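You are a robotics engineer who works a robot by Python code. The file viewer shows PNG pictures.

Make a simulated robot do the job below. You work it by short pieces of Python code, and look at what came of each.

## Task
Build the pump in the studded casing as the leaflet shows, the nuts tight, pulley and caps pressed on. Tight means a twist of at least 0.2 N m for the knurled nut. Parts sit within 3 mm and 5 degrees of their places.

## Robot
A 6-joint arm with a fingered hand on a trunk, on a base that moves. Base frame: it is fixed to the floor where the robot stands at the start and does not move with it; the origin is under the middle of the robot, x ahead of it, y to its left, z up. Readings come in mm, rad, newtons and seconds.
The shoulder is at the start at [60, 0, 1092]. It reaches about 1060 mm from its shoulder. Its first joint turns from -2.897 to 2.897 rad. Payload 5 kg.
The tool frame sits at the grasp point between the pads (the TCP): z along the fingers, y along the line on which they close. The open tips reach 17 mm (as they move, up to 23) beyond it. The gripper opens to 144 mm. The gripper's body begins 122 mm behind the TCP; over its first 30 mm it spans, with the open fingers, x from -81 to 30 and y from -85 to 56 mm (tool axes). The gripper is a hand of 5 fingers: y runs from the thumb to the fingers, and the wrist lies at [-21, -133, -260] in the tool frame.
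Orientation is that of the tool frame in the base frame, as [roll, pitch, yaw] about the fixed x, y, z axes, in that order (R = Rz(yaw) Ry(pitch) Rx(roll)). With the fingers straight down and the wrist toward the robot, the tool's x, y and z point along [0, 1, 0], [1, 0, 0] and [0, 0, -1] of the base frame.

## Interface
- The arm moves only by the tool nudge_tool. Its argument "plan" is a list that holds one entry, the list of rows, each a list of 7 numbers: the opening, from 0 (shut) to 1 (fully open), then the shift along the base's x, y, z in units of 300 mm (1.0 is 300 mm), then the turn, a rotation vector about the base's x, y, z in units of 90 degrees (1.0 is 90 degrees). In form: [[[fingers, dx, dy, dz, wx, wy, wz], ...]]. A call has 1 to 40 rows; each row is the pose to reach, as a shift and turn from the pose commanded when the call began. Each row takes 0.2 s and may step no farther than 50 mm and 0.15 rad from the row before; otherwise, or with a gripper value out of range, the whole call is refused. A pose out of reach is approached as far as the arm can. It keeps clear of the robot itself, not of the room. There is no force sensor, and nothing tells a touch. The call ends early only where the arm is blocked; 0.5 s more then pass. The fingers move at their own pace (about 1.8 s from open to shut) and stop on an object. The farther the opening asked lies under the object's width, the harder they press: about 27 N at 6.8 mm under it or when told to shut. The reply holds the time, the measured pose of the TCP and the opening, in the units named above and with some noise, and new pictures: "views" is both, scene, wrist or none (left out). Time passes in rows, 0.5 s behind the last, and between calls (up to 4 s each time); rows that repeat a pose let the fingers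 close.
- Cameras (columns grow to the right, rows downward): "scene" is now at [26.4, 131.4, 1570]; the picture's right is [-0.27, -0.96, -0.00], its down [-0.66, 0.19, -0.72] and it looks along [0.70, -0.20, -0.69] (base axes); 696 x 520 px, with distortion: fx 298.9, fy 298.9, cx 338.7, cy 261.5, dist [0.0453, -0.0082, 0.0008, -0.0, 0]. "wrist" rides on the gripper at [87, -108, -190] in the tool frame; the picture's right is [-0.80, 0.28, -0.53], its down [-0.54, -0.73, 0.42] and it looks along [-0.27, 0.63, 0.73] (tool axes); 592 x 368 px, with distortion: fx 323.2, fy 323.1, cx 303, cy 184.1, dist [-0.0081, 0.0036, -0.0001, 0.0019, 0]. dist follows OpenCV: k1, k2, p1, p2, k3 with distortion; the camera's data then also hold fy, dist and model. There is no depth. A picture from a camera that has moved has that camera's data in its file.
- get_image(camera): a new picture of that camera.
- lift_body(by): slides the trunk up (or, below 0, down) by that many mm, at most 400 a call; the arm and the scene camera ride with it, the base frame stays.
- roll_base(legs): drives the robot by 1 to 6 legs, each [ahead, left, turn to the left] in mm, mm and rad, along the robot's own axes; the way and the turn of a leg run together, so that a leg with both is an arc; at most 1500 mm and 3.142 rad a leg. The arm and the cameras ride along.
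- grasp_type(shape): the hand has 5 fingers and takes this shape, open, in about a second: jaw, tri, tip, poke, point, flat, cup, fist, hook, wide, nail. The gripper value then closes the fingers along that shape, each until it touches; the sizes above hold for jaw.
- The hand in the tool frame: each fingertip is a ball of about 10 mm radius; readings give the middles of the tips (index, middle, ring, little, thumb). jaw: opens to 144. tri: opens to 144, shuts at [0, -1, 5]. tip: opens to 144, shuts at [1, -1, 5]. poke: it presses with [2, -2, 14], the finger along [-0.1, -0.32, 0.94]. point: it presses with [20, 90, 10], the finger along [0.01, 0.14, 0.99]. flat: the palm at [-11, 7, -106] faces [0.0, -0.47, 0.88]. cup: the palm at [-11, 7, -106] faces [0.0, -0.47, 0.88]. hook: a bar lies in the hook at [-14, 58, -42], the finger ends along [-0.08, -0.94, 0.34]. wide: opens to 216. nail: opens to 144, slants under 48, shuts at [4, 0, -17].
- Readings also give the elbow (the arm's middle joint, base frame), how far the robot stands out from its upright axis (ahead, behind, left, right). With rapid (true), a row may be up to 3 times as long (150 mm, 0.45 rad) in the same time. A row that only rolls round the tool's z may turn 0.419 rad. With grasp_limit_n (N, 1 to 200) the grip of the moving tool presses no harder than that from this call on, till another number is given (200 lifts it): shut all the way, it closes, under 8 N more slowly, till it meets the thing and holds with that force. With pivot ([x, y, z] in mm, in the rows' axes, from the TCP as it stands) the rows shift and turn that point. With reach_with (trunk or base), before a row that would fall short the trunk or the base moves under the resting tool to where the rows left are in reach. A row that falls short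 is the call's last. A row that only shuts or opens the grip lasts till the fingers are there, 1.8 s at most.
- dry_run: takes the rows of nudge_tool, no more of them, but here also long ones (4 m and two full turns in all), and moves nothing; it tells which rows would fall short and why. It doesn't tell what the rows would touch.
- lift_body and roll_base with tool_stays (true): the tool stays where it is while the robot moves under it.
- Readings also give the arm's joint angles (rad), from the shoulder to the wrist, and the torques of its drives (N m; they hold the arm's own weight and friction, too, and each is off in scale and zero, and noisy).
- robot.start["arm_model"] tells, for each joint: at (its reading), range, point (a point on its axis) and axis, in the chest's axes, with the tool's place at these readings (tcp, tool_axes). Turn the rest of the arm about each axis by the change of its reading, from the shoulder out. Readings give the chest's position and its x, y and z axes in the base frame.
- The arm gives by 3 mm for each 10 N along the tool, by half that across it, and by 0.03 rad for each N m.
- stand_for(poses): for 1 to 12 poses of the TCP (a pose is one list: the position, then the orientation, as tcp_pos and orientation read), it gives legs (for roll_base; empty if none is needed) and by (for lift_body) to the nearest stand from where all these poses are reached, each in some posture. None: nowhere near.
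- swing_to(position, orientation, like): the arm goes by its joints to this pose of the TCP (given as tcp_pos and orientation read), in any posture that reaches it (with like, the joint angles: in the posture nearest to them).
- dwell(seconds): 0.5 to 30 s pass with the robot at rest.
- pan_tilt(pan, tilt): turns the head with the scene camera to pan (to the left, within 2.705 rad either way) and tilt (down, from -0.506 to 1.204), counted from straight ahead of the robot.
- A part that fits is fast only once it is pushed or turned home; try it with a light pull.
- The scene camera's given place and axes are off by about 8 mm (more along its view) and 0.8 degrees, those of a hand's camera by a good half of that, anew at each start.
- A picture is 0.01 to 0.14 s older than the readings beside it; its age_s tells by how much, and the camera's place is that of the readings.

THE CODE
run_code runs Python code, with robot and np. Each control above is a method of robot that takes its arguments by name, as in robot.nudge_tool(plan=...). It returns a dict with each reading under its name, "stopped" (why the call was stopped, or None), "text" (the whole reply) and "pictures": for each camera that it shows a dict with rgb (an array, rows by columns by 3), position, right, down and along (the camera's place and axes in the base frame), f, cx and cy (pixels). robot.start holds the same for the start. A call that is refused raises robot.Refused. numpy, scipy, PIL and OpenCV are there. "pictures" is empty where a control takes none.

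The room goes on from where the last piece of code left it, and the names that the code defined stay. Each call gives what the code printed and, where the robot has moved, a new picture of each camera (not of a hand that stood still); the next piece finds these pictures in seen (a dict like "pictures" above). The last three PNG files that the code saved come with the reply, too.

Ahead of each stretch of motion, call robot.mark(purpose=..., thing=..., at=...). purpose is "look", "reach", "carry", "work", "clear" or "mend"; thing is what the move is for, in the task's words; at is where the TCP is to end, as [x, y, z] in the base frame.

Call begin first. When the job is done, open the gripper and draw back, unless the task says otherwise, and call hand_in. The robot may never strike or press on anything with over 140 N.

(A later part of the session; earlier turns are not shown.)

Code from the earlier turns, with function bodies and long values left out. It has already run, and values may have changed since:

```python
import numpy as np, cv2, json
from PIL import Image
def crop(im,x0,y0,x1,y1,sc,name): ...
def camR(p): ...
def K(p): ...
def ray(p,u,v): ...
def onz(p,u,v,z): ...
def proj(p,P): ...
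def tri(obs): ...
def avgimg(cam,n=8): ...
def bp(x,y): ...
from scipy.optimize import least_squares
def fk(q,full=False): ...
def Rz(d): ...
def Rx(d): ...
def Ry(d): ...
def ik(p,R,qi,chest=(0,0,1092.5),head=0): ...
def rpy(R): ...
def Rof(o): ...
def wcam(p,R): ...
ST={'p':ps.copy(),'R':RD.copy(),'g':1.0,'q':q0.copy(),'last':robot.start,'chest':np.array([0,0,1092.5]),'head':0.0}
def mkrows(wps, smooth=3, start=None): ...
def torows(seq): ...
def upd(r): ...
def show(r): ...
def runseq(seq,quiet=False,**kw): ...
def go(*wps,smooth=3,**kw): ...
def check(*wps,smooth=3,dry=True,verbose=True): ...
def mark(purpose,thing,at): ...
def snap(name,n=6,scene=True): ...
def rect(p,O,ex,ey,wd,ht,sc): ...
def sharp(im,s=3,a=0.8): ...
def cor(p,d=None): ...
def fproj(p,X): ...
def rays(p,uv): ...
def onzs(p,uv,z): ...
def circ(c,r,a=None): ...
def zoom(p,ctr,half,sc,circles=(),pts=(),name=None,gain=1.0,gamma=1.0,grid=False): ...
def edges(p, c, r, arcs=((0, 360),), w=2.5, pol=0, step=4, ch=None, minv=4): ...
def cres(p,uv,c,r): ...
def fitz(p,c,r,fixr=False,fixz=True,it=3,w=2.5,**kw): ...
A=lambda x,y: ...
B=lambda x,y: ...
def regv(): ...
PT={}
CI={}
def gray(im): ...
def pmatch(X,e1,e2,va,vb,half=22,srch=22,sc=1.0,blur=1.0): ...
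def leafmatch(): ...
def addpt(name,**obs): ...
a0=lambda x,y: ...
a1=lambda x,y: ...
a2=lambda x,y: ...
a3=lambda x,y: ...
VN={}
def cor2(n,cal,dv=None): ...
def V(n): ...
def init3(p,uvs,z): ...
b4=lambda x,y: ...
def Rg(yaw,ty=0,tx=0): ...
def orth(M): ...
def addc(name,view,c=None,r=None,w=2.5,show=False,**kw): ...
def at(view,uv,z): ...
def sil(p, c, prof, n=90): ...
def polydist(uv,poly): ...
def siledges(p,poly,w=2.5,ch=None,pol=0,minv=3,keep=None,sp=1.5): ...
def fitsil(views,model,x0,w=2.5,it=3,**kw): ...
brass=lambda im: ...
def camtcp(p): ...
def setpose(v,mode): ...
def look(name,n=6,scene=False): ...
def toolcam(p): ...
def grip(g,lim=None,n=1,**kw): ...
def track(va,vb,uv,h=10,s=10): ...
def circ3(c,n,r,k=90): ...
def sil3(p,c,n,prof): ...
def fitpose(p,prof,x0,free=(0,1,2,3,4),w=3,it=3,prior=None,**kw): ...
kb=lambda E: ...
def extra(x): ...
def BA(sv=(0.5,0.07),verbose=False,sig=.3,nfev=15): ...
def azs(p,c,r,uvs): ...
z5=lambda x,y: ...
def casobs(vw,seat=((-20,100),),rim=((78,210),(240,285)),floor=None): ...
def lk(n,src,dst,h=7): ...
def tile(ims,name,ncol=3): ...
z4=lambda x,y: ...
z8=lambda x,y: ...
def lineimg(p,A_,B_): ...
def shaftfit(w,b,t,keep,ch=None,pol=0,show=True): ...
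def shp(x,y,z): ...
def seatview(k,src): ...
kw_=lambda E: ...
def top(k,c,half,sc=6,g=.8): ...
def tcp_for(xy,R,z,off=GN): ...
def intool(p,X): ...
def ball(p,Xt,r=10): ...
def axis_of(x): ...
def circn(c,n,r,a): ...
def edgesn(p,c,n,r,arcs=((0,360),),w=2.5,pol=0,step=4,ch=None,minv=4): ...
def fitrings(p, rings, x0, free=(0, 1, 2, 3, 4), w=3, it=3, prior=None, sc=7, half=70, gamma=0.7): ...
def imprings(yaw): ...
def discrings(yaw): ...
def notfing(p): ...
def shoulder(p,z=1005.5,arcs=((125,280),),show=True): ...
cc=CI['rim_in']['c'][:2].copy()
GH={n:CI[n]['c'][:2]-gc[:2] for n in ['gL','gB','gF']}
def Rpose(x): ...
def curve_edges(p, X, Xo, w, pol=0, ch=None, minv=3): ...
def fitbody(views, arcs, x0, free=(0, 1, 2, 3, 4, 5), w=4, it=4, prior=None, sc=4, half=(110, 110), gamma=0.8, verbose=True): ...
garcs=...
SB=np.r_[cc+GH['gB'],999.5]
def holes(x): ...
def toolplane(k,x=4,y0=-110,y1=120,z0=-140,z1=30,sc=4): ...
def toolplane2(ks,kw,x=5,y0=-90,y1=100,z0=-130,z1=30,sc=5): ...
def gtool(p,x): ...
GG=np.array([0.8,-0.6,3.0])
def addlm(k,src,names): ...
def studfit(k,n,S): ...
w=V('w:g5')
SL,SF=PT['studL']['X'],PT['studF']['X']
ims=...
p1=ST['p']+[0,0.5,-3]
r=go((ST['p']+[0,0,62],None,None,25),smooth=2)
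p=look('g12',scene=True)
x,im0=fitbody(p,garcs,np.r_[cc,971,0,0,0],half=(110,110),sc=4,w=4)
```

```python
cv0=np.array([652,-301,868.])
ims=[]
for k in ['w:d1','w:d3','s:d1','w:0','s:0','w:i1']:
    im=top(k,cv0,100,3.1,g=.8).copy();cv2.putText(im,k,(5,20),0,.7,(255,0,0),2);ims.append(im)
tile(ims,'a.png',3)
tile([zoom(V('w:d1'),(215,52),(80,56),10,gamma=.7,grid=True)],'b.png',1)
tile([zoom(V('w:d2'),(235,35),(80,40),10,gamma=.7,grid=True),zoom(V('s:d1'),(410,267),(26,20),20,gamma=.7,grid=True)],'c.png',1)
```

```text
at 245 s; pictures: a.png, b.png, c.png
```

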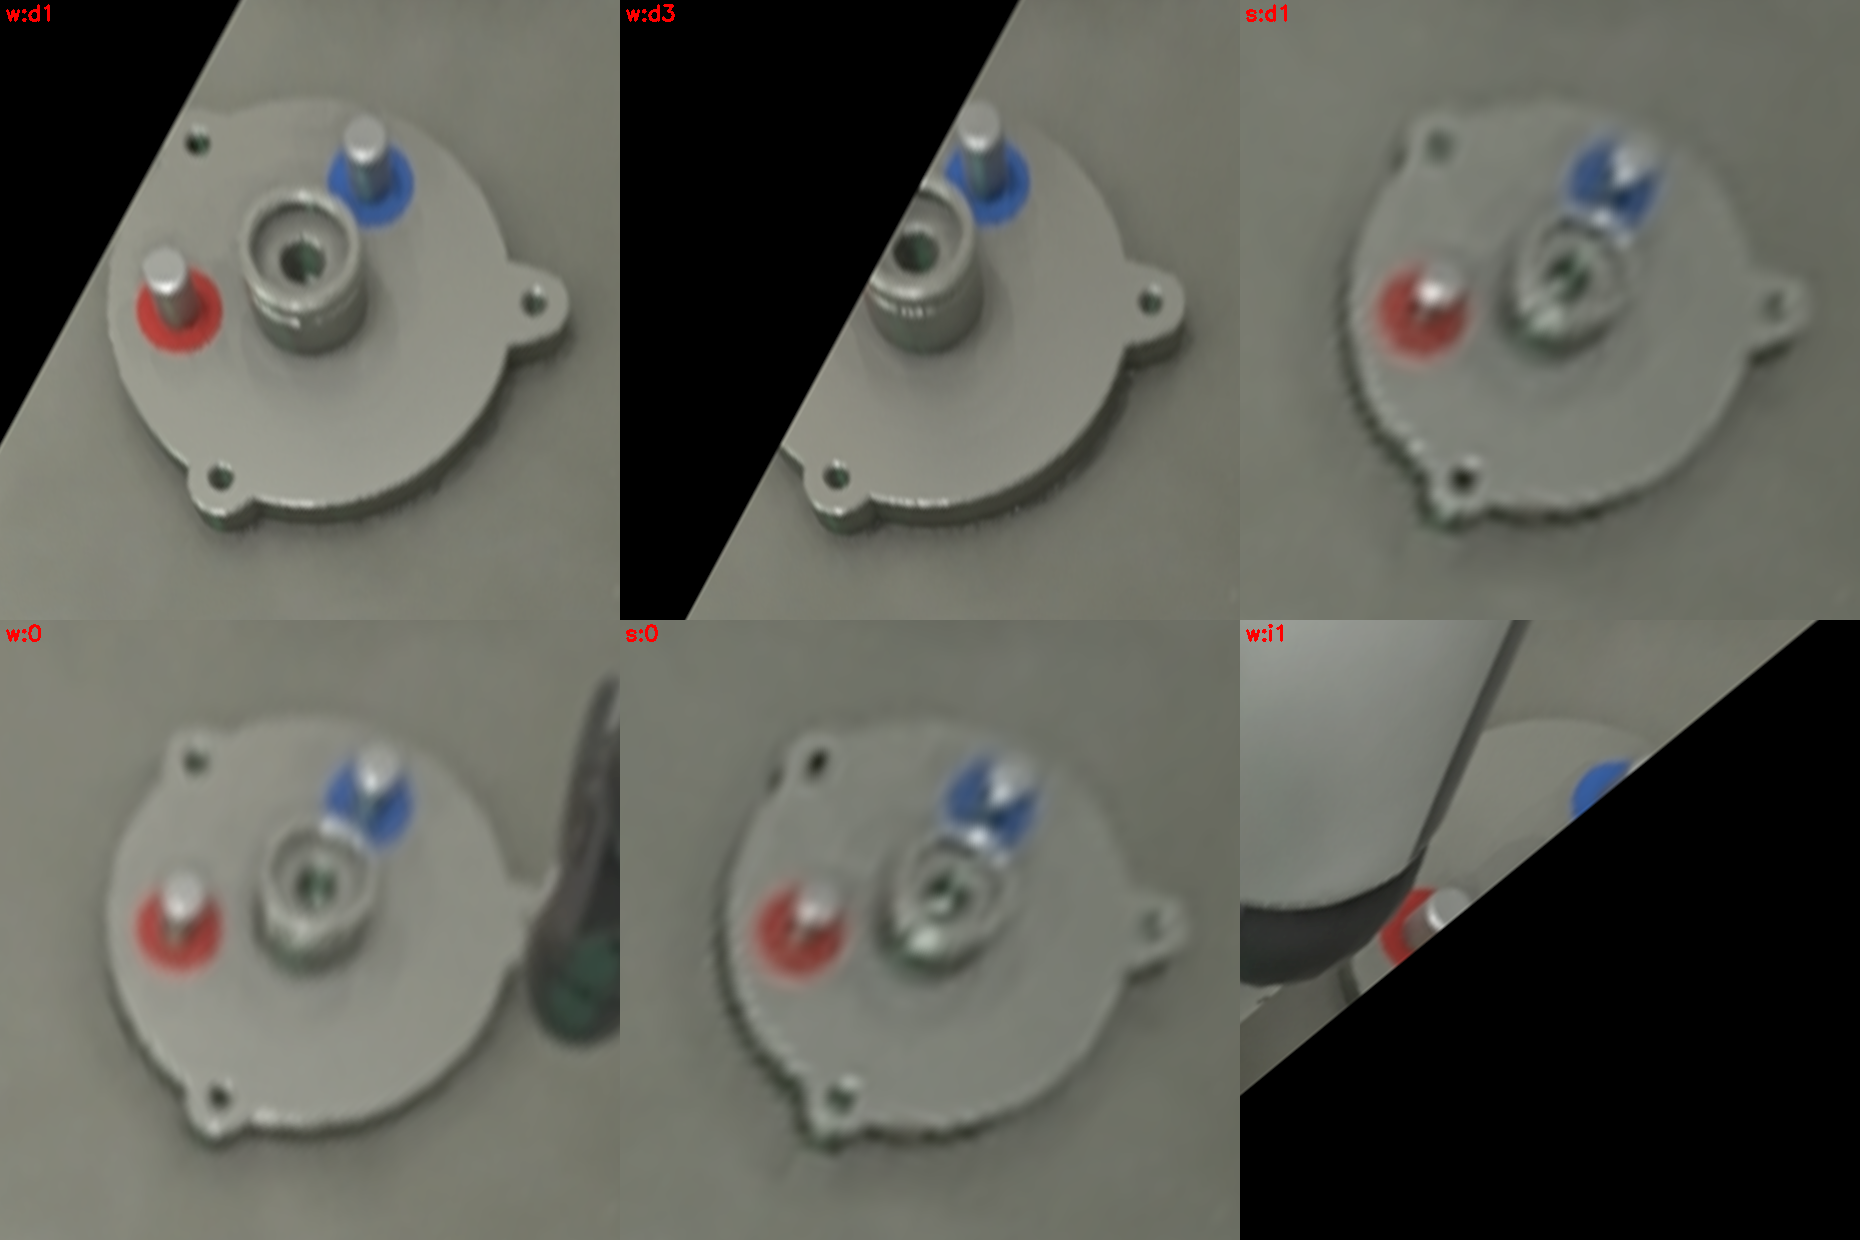

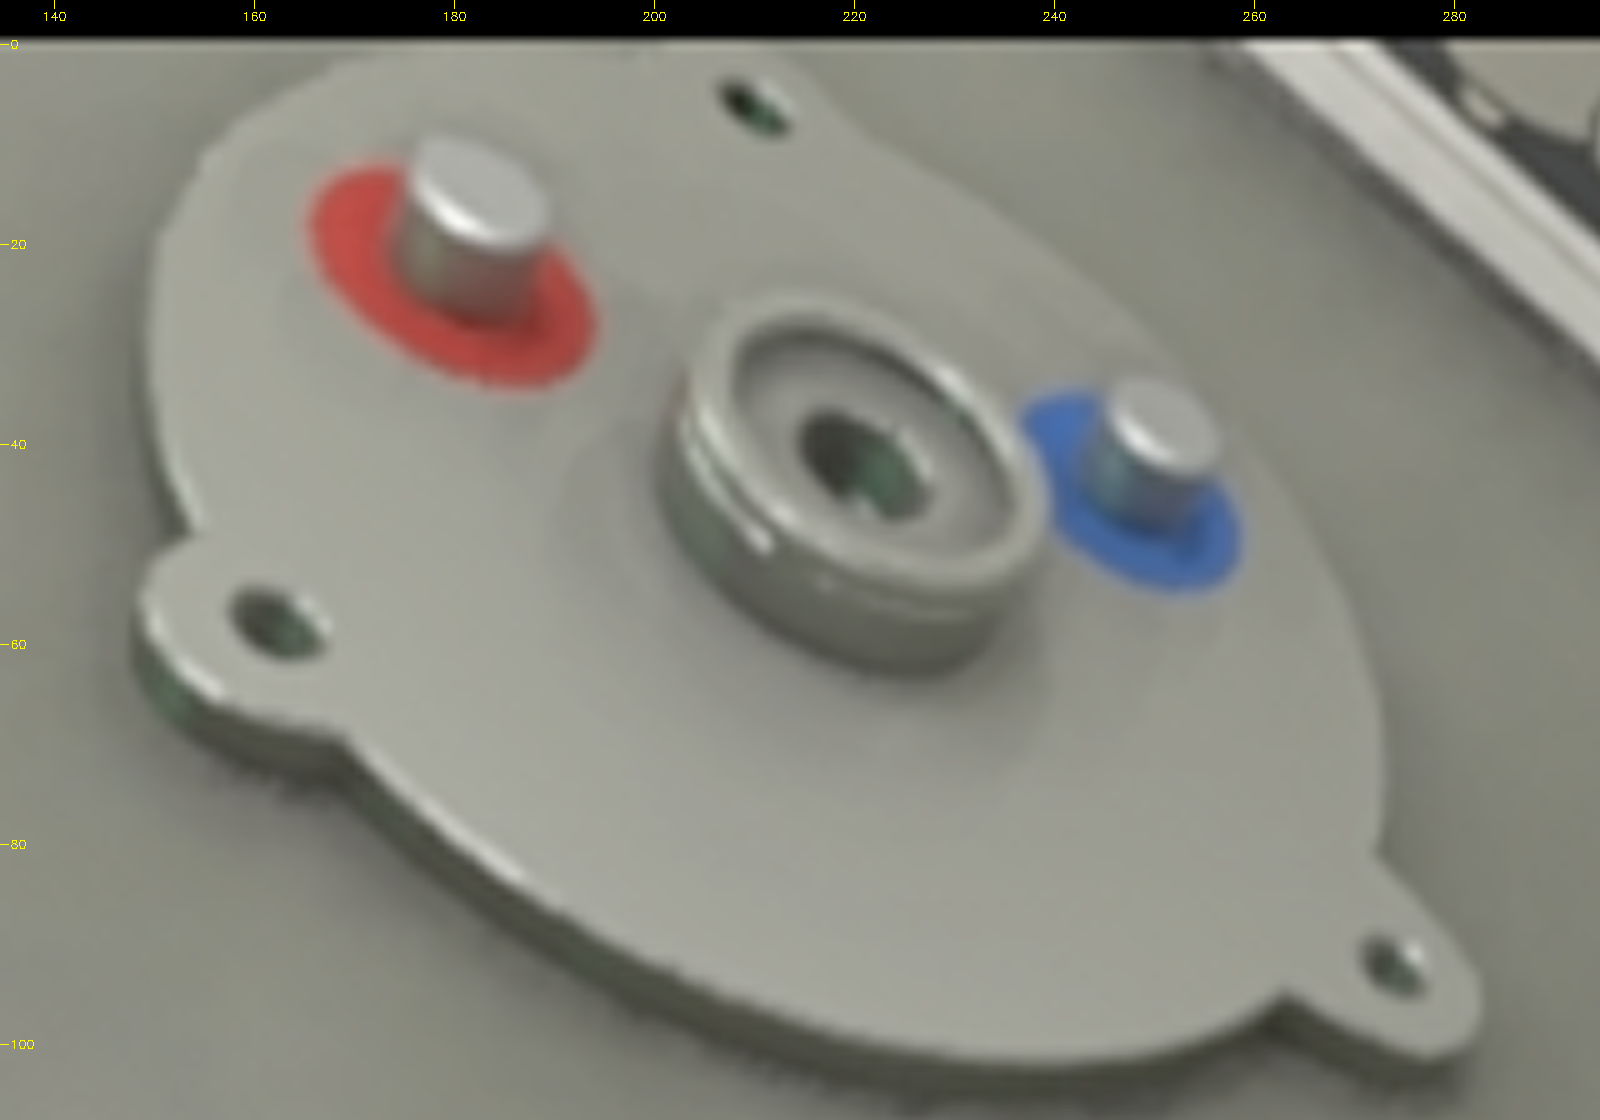

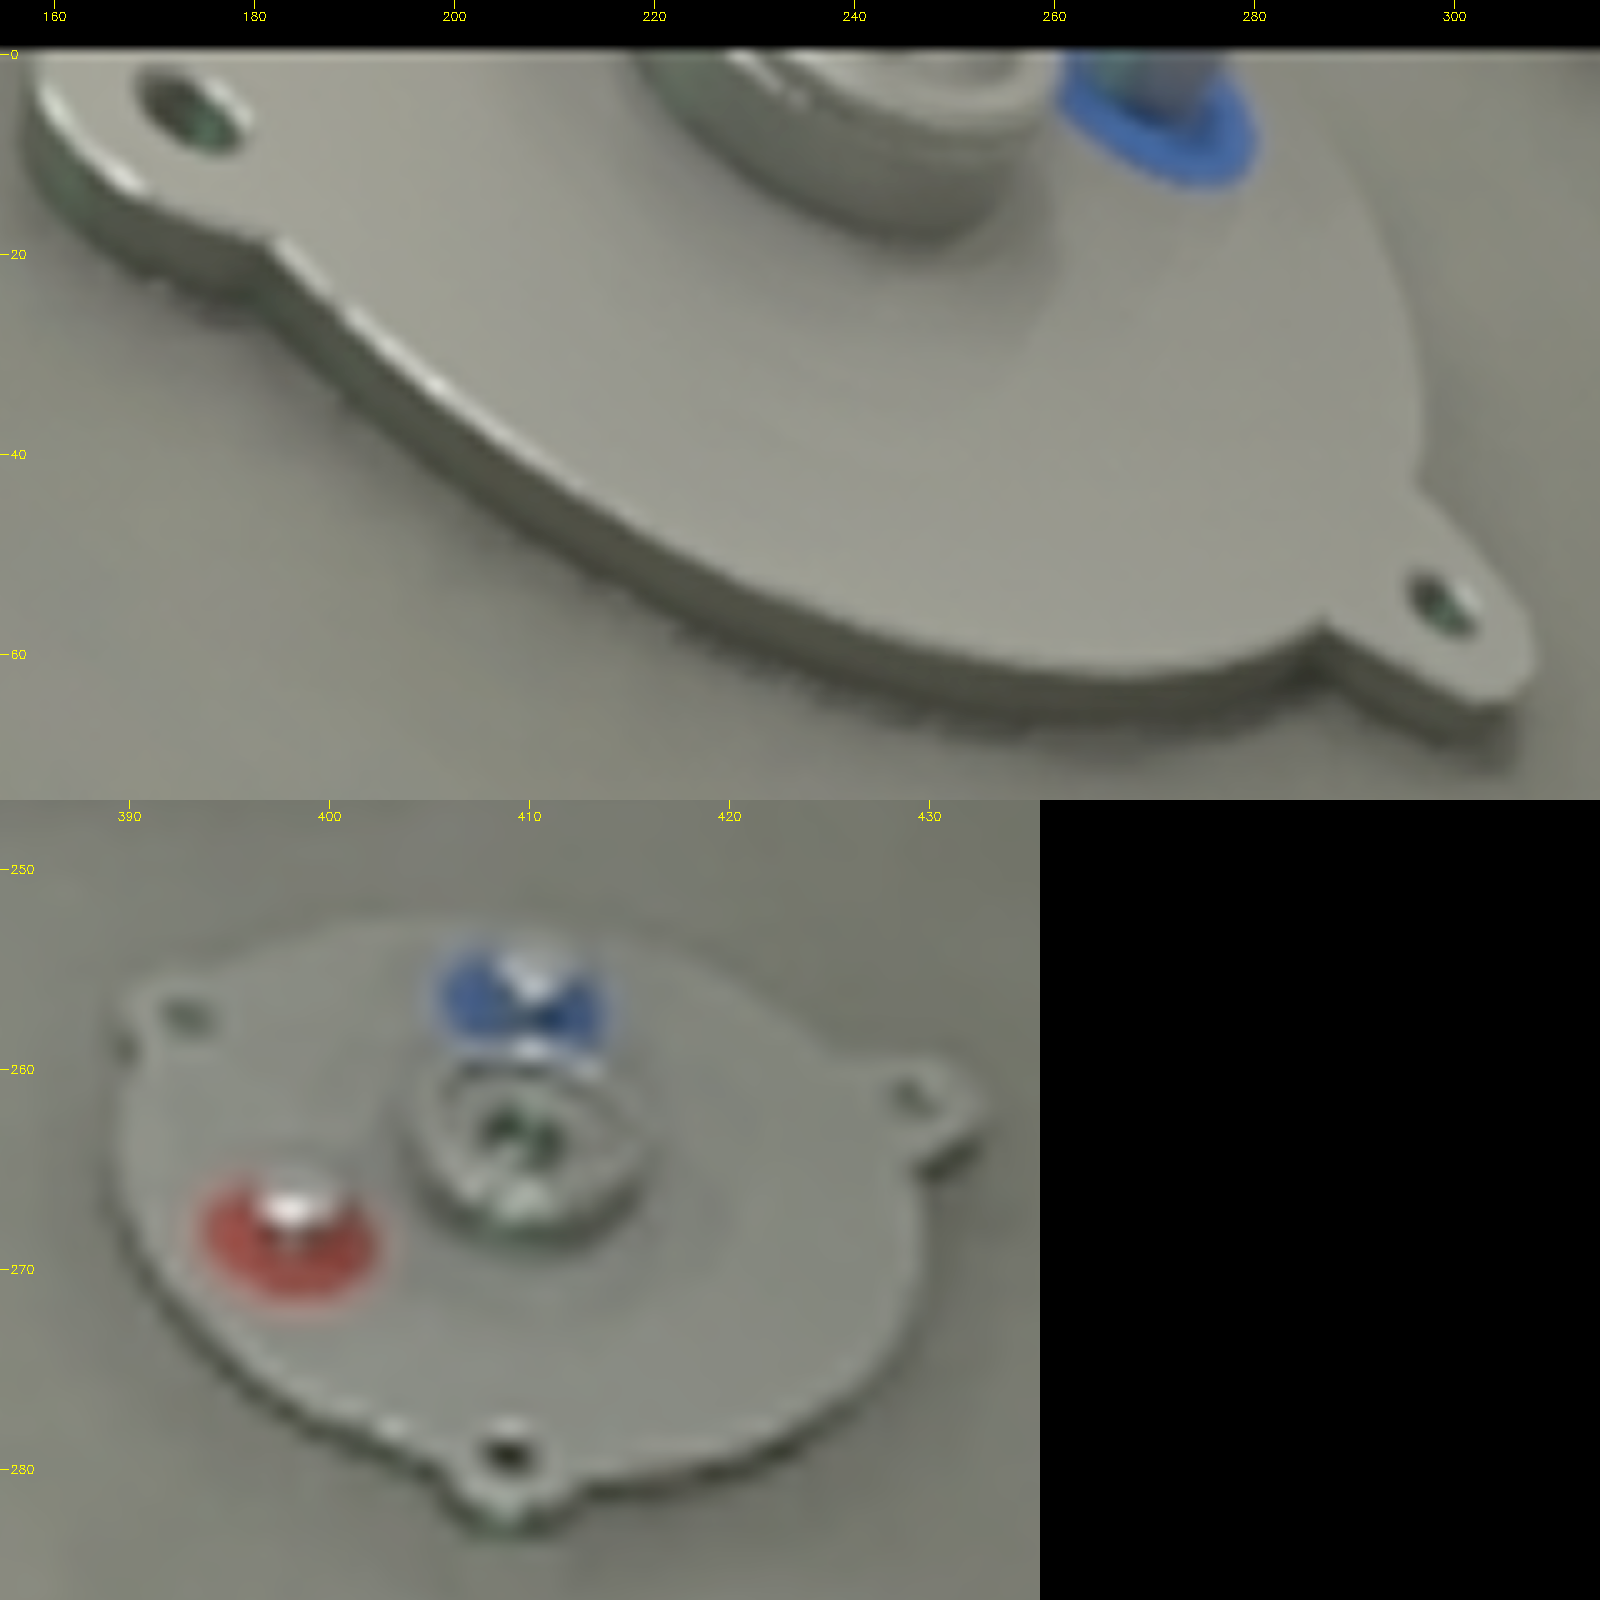

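```python
cvc=np.array([654,-301.])
for y0 in (-119.6,-57.6):
    q=ST['q'].copy();print('pick yaw',y0)
    # there: from now to the cover, then back to the casing
    for s in np.linspace(0,1,13)[1:]:
        P=ST['p']*(1-s)+np.r_[cvc,862]*s;yw=57*(1-s)+y0*s;P[2]=1045 if s<.5 else P[2]
        q,e=ik(P,Rg(yw),q,ST['chest']);print('  ',round(yw),P,round(e,1),q)
    for s in np.linspace(0,1,13)[1:]:
        P=np.r_[cvc*(1-s)+cc*s,min(1040,862+600*s)];yw=y0+177.6*s
        q,e=ik(P,Rg(yw),q,ST['chest']);print('   back',round(yw),P,round(e,1),q)
    print('   down',ik(np.r_[cc,973],Rg(yw),q,ST['chest']))
```

```text
pick yaw -119.6
   42 [ 669.68   19.06 1045.  ] 0.0 [ 0.16  0.28  0.    1.67  0.39  1.02 -1.53]
   28 [ 668.25  -10.03 1045.  ] 0.0 [ 0.18  0.22  0.    1.76  0.37  0.84 -1.24]
   13 [ 666.83  -39.13 1045.  ] 0.0 [ 0.18  0.17  0.    1.82  0.26  0.69 -0.88]
   -2 [ 665.4   -68.23 1045.  ] 0.0 [ 0.18  0.14  0.    1.85  0.03  0.6  -0.43]
   -17 [ 663.98  -97.32 1045.  ] 0.0 [ 0.17  0.13  0.    1.86 -0.3   0.59  0.08]
   -31 [ 662.55 -126.42  953.5 ] 0.0 [ 0.16  0.26  0.    1.94 -0.74  0.46  0.79]
   -46 [ 661.13 -155.52  938.25] 0.0 [ 0.15  0.32  0.    1.9  -0.97  0.61  1.13]
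   -61 [ 659.7  -184.61  923.  ] 0.0 [ 0.15  0.4   0.    1.83 -1.07  0.78  1.34]
   -75 [ 658.28 -213.71  907.75] 0.0 [ 0.16  0.49  0.    1.73 -1.1   0.96  1.46]
   -90 [ 656.85 -242.81  892.5 ] 0.0 [ 0.19  0.6   0.    1.61 -1.11  1.14  1.55]
   -105 [ 655.43 -271.9   877.25] 0.0 [ 0.22  0.71  0.    1.45 -1.1   1.33  1.61]
   -120 [ 654. -301.  862.] 0.0 [ 0.27  0.85  0.    1.26 -1.1   1.53  1.64]
   back -105 [ 655.32 -271.89  912.  ] 0.0 [ 0.22  0.67  0.    1.44 -1.1   1.39  1.54]
   back -90 [ 656.64 -242.78  962.  ] 0.0 [ 0.19  0.5   0.    1.56 -1.09  1.26  1.4 ]
   back -75 [ 657.96 -213.67 1012.  ] 0.0 [ 0.17  0.36  0.    1.65 -1.04  1.14  1.21]
   back -60 [ 659.28 -184.56 1040.  ] 0.0 [ 0.15  0.25  0.    1.72 -0.94  1.    1.01]
   back -46 [ 660.6  -155.45 1040.  ] 0.0 [ 0.15  0.19  0.    1.8  -0.81  0.81  0.81]
   back -31 [ 661.92 -126.34 1040.  ] 0.0 [ 0.16  0.15  0.    1.85 -0.59  0.66  0.5 ]
   back -16 [ 663.23  -97.23 1040.  ] 0.0 [ 0.17  0.14  0.    1.87 -0.28  0.58  0.06]
   back -1 [ 664.55  -68.12 1040.  ] 0.0 [ 0.18  0.14  0.    1.86  0.05  0.59 -0.46]
   back 14 [ 665.87  -39.01 1040.  ] 0.0 [ 0.19  0.17  0.    1.83  0.28  0.69 -0.91]
   back 28 [ 667.19   -9.9  1040.  ] 0.0 [ 0.18  0.22  0.    1.76  0.39  0.84 -1.27]
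   back 43 [ 668.51   19.21 1040.  ] 0.0 [ 0.17  0.29  0.    1.67  0.4   1.02 -1.56]
   back 58 [ 669.83   48.32 1040.  ] 0.0 [ 0.14  0.37  0.    1.56  0.36  1.21 -1.79]
   down (array([ 0.14,  0.43,  0.  ,  1.64,  0.47,  1.08, -1.87]), np.float64(3.0850746632213647e-13))
pick yaw -57.6
   47 [ 669.68   19.06 1045.  ] 0.0 [ 0.17  0.31  0.    1.63  0.38  1.1  -1.64]
   38 [ 668.25  -10.03 1045.  ] 0.0 [ 0.21  0.27  0.    1.69  0.39  0.99 -1.49]
   28 [ 666.83  -39.13 1045.  ] 0.0 [ 0.24  0.23  0.    1.74  0.39  0.89 -1.33]
   19 [ 665.4   -68.23 1045.  ] 0.0 [ 0.26  0.2   0.    1.77  0.35  0.8  -1.15]
   9 [ 663.98  -97.32 1045.  ] 0.0 [ 0.29  0.18  0.    1.8   0.28  0.72 -0.94]
   0 [ 662.55 -126.42  953.5 ] 0.0 [ 0.3   0.28  0.    1.92  0.41  0.42 -0.84]
   -10 [ 661.13 -155.52  938.25] 0.0 [ 0.32  0.3   0.    1.93  0.24  0.33 -0.51]
   -19 [ 659.7  -184.61  923.  ] 0.0 [ 0.33  0.33  0.    1.93 -0.08  0.27 -0.05]
   -29 [ 658.28 -213.71  907.75] 0.0 [ 0.34  0.37  0.    1.92 -0.5   0.27  0.48]
   -38 [ 656.85 -242.81  892.5 ] 0.0 [ 0.35  0.42  0.    1.89 -0.82  0.33  0.89]
   -48 [ 655.43 -271.9   877.25] 0.0 [ 0.37  0.48  0.    1.84 -1.    0.41  1.15]
   -58 [ 654. -301.  862.] 0.0 [ 0.38  0.54  0.    1.78 -1.09  0.52  1.3 ]
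   back -43 [ 655.32 -271.89  912.  ] 0.0 [ 0.39  0.41  0.    1.84 -0.78  0.4   0.84]
   back -28 [ 656.64 -242.78  962.  ] 0.0 [ 0.4   0.31  0.    1.85 -0.25  0.4   0.11]
   back -13 [ 657.96 -213.67 1012.  ] 0.0 [ 0.42  0.24  0.    1.81  0.11  0.54 -0.51]
   back 2 [ 659.28 -184.56 1040.  ] 0.0 [ 0.42  0.23  0.    1.75  0.28  0.72 -0.95]
   back 16 [ 660.6  -155.45 1040.  ] 0.0 [ 0.42  0.26  0.    1.71  0.38  0.87 -1.3 ]
   back 31 [ 661.92 -126.34 1040.  ] 0.0 [ 0.41  0.31  0.    1.64  0.39  1.05 -1.59]
   back 46 [ 663.23  -97.23 1040.  ] 0.0 [ 0.38  0.38  0.    1.55  0.35  1.24 -1.83]
   back 61 [ 664.55  -68.12 1040.  ] 0.0 [ 0.34  0.45  0.    1.45  0.28  1.43 -2.05]
   back 76 [ 665.87  -39.01 1040.  ] 0.0 [ 0.28  0.53  0.    1.33  0.17  1.63 -2.26]
   back 90 [ 667.19   -9.9  1040.  ] 0.0 [ 0.22  0.62  0.    1.19  0.05  1.84 -2.48]
   back 105 [ 668.51   19.21 1040.  ] 0.0 [ 0.16  0.71  0.    1.04 -0.11  2.06 -2.71]
   back 120 [ 669.83   48.32 1040.  ] 0.0 [ 0.08  0.81  0.    0.87 -0.31  2.3  -2.98]
   down (array([ 0.08,  0.84,  0.  ,  0.99, -0.19,  2.1 , -2.93]), np.float64(1.4491573626584104e-13))
at 245 s; pictures: none, as the robot has not moved
```

```python
Rc=Rg(-119.6); ph=tcp_for(cvc,Rc,905,off=(4,-1.2,0))
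mark('reach','cover',[ph[0],ph[1],862])
r=robot.grasp_type(shape='nail'); upd(r); ST['g']=1.0
wps=[([664,-95,1046],Rg(-10),0.5,48,0.145),(ph+[4,40,60],Rg(-100),0.325,48,0.145),(ph,Rc,0.325,24,0.12)]
Q=check(*wps,smooth=3)
r=go(*wps,grasp_limit_n=200); print(r['fingertips'])
p=look('c1',scene=True)
Image.fromarray(cv2.resize(p['rgb'],None,fx=2.5,fy=2.5,interpolation=cv2.INTER_CUBIC)).save('a.png')
Image.fromarray(top('w:c1',[cvc[0],cvc[1],868.3],95,5)).save('b.png')
```

```text
rows 26 maxerr 0.0 qend [ 0.27  0.78  0.    1.26 -1.12  1.6   1.58] min|q6| 0.58 maxdq [0.02 0.06 0.   0.07 0.19 0.11 0.28]
every row is in reach
fingertips at the last pose, as now bent (base frame): [[610.0, -371.0, 901.0], [641.0, -290.0, 970.0], [624.0, -274.0, 984.0], [610.0, -264.0, 993.0], [691.0, -228.0, 902.0]]
t 251.2 stop None tcp [ 648.6 -301.2  905.7] err [-1.33 -0.53  0.7 ] rerr [0.03 0.12 0.04] gap 45.0 q [ 0.27  0.78  0.    1.26 -1.12  1.6   1.57] tq [  0.09 -29.81   0.12 -11.52  -2.42  -0.27   0.01]
[[2.3, 34.0, -16.0], [-12.6, -4.7, -66.5], [-35.7, -9.9, -79.5], [-52.0, -11.8, -87.5], [1.5, -34.3, -18.1]]
c1 given-cmd [ 0.32  0.62 -0.07] meas-cmd [-1.33 -0.53  0.7 ] tips [[2.3, 34.0, -16.0], [1.5, -34.3, -18.1]]
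at 251 s; pictures: scene, wrist, a.png, b.png
```

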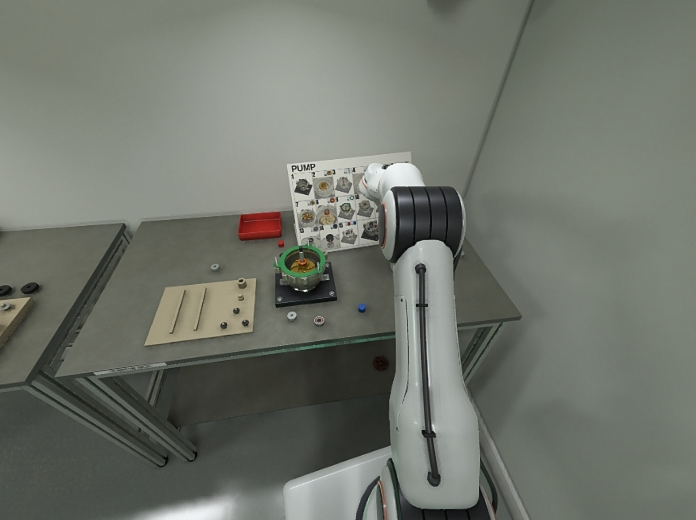

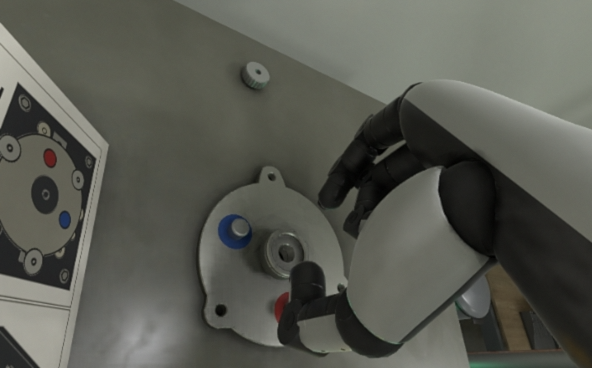

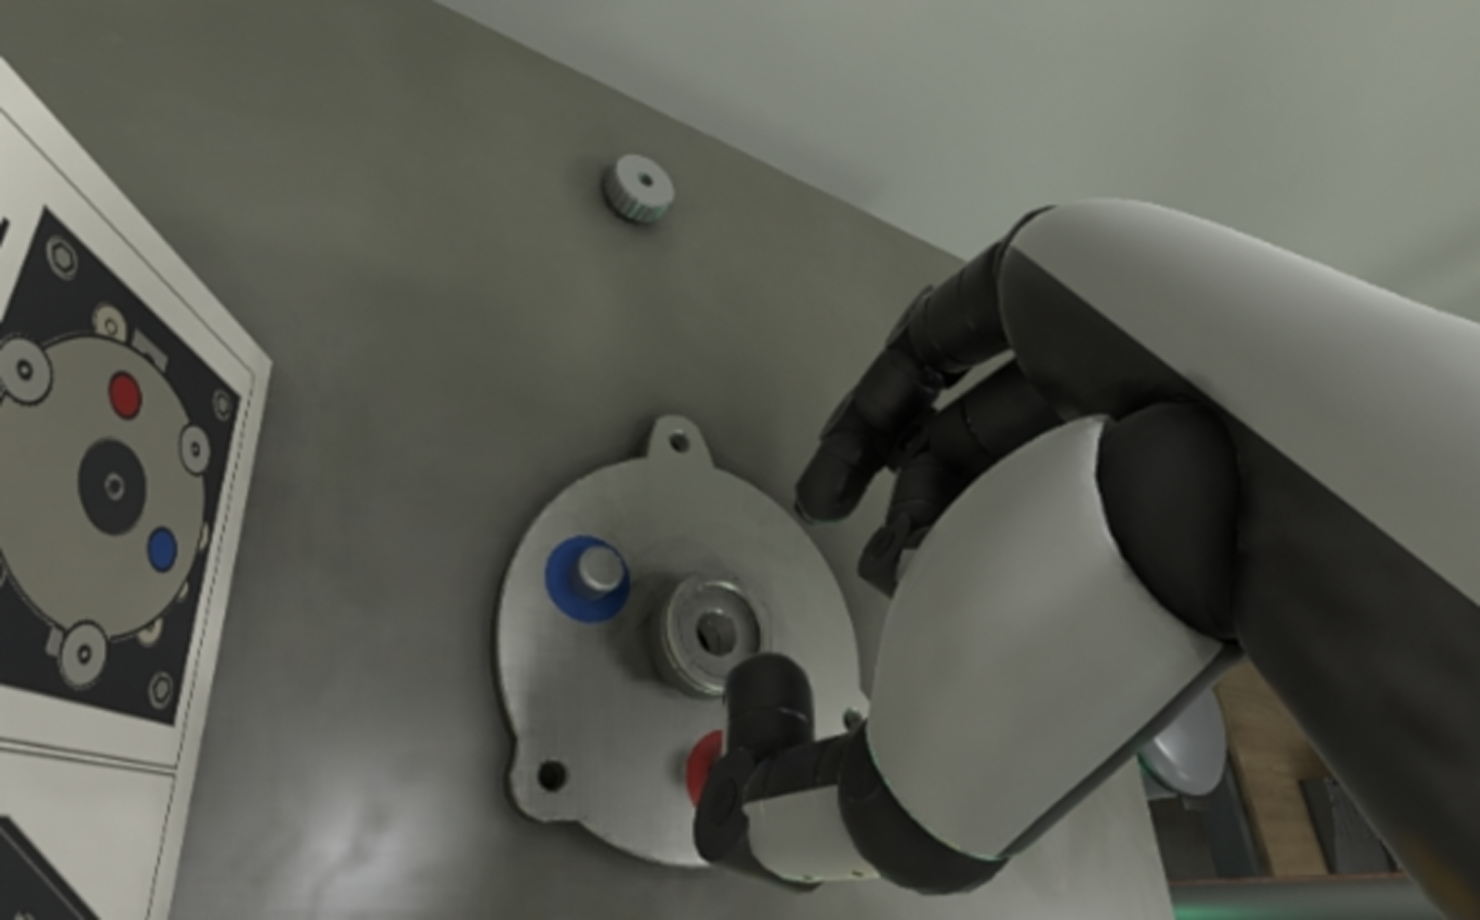

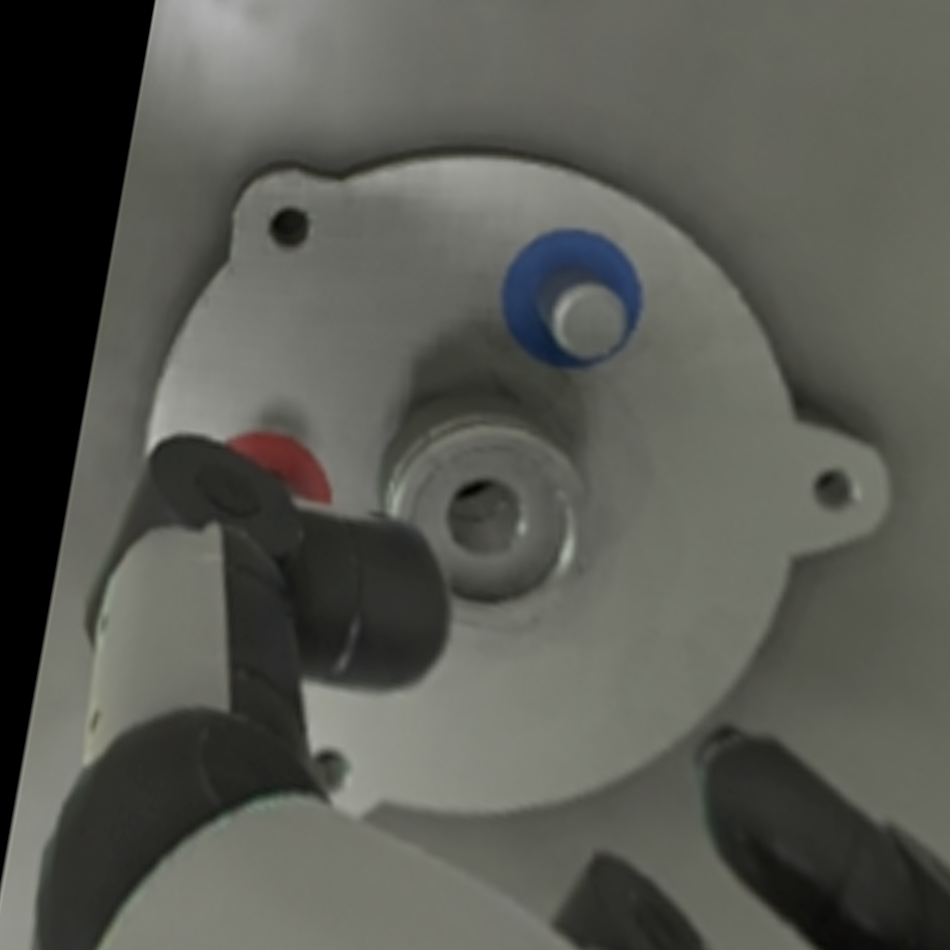

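```python
init={'cL':([652,-372.5,868.3],3.8),'cF':([704,-264.5,868.3],3.8),'cB':([596.5,-271.5,868.3],3.8),'cblue':([690.5,-320.3,868.3],13.7),'cred':([650.5,-258.8,868.3],13.7)}
def tryc(n,k,**kw):
    try:
        c,r0=init[n]; addc(n,k,c=np.array(c,float),r=r0,**kw)
    except Exception as e: print(n,k,'fail',e)
for k in ['w:c1','w:d1','w:d3']:
    for n in ['cL','cF','cB']:
        if k=='w:d3' and n=='cF': continue
        tryc(n,k,pol=1,step=15,w=2.5,minv=1.5)
tryc('cblue','w:c1',pol=-1,ch=[-1,0,1],step=6,w=3,arcs=((-100,170),),minv=1.5)
tryc('cblue','w:d1',pol=-1,ch=[-1,0,1],step=6,w=3,arcs=((170,320),),minv=1.5)
tryc('cblue','w:d3',pol=-1,ch=[-1,0,1],step=6,w=3,arcs=((170,320),),minv=1.5)
tryc('cred','w:c1',pol=-1,ch=[1,-1,0],step=6,w=3,arcs=((-85,25),),minv=1.5)
tryc('cred','w:d1',pol=-1,ch=[1,-1,0],step=6,w=3,arcs=((65,320),),minv=1.5)
for n in init: print(n,CI[n]['obs'].keys())
BA(verbose=list(init)); print(VN['w:c1'],VN['w:d1'])
p=V('w:c1')
ims=[]
for k in ['w:c1','w:d1']:
    ims.append(zoom(V(k),np.r_[cvc,868],(95,95),5,circles=[(CI[n]['c'],CI[n]['r']) for n in init],gamma=.7))
tile(ims,'a.png',2)
```

```text
cL w:c1 [ 651.08 -372.52  868.3 ] 3.86 24 0.06
cF w:c1 [ 703.6  -263.82  868.3 ] 3.93 24 0.14
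cB w:c1 [ 595.04 -271.71  868.3 ] 4.01 18 0.14
cL w:d1 [ 653.59 -372.94  868.3 ] 3.84 24 0.15
cF w:d1 [ 705.15 -264.83  868.3 ] 3.67 24 0.12
cB w:d1 [ 597.52 -272.08  868.3 ] 3.91 24 0.12
cL w:d3 [ 653.77 -371.97  868.3 ] 3.64 24 0.1
cB w:d3 [ 597.63 -270.92  868.3 ] 3.9 24 0.27
cblue w:c1 [ 689.3  -320.19  868.3 ] 13.87 45 0.12
cblue w:d1 [ 692.55 -320.3   868.3 ] 13.93 25 0.03
cblue w:d3 [ 693.05 -318.99  868.3 ] 13.95 25 0.01
cred w:c1 [ 648.69 -258.07  868.3 ] 13.93 19 0.11
cred w:d1 [ 651.82 -258.8   868.3 ] 13.79 43 0.01
cL dict_keys(['w:c1', 'w:d1', 'w:d3'])
cF dict_keys(['w:c1', 'w:d1'])
cB dict_keys(['w:c1', 'w:d1', 'w:d3'])
cblue dict_keys(['w:c1', 'w:d1', 'w:d3'])
cred dict_keys(['w:c1', 'w:d1'])
cost 489.6 4291 w [-4.37  4.45 -6.55  0.37 -0.16 -0.06] [0.35 0.31 0.47 0.04 0.04 0.04] cam in tool [  90.6  -116.9  -189.82] 
s [ 5.92 -5.17 16.34  0.13 -0.39 -0.19]
cL [ 652.07 -372.15  869.61] 3.79 [0.45 0.37 0.73 0.06] [0.08, 0.14, 0.16]
cF [ 704.11 -264.16  869.11] 3.86 [0.49 0.4  0.75 0.06] [0.14, 0.22]
cB [ 596.34 -271.84  869.51] 3.93 [0.42 0.39 0.73 0.06] [0.16, 0.14, 0.29]
cblue [ 690.28 -319.88  870.08] 13.74 [0.47 0.37 0.73 0.07] [0.09, 0.04, 0.04]
cred [ 650.01 -258.54  869.84] 13.68 [0.45 0.4  0.73 0.09] [0.1, 0.05]
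[-0.16 -0.21  0.18 -0.    0.   -0.03] [-0.05  0.02 -0.38 -0.04  0.02  0.05]
at 251 s; pictures: a.png
```

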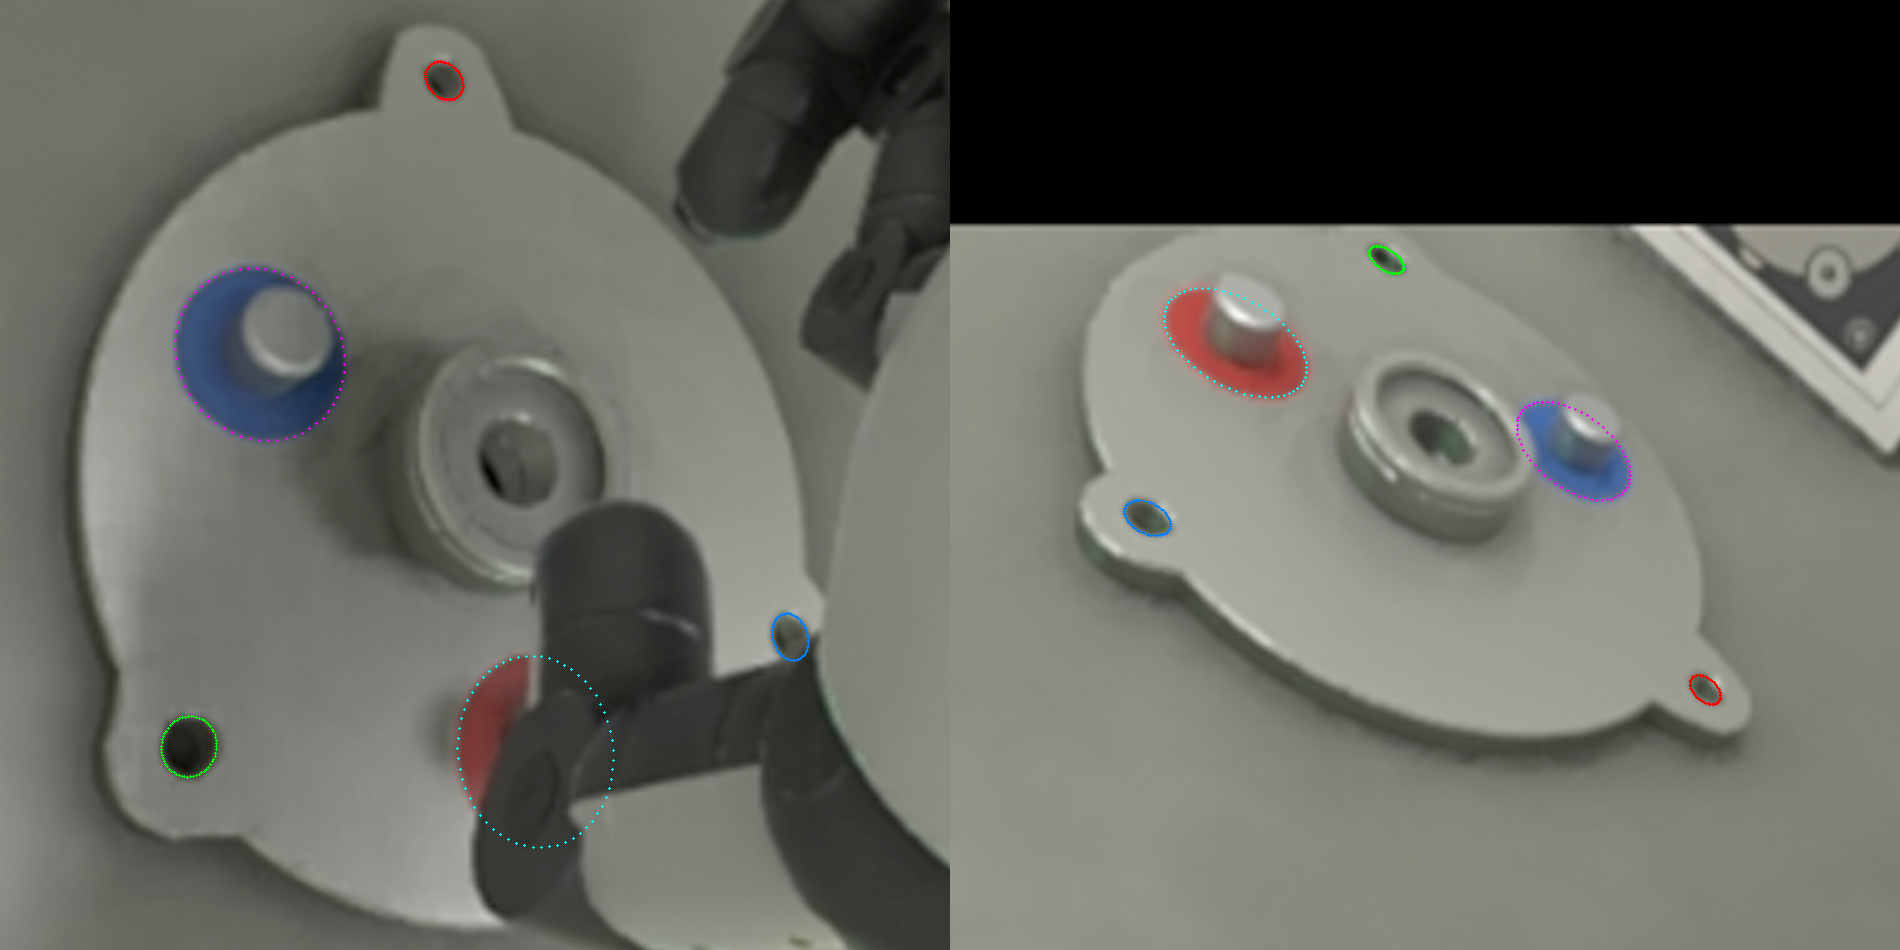

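```python
A_=np.array([GH['gL'],GH['gF'],GH['gB']]);B_=np.array([CI[n]['c'][:2] for n in ['cL','cF','cB']])
s=least_squares(lambda y:((A_@Rz(y[2])[:2,:2].T+y[:2])-B_).ravel(),[652,-300,-177.6]);print(s.x,s.fun.round(2))
cvc=s.x[:2].copy();th0=s.x[2]
NB={n:(Rz(-th0)[:2,:2]@(CI[n]['c'][:2]-cvc)) for n in ['cblue','cred']};print(NB,[np.linalg.norm(v) for v in NB.values()])
ims=[]
for k in ['w:c1','w:d1']:
    w=V(k)
    ims.append(zoom(w,np.r_[cvc,878],30,15,circles=[(np.r_[cvc,884],18.3),(np.r_[cvc,884],15),(np.r_[cvc,869.8],18.3),(np.r_[cvc,880],6.8)],gamma=.6))
for k in ['w:c1','w:d1']:
    w=V(k);c=CI['cblue']['c'][:2]
    ims.append(zoom(w,np.r_[c,875],30,15,circles=[(np.r_[c,880.5],6.7),(np.r_[c,870],6.7)],gamma=.6))
tile(ims,'a.png',2)
```

```text
[ 653.02 -300.05 -178.88] [ 0.03 -0.14 -0.34  0.02  0.31  0.11]
{'cblue': array([-36.86,  20.56]), 'cred': array([  2.2 , -41.56])} [np.float64(42.206777814798485), np.float64(41.61837531464894)]
at 251 s; pictures: a.png
```

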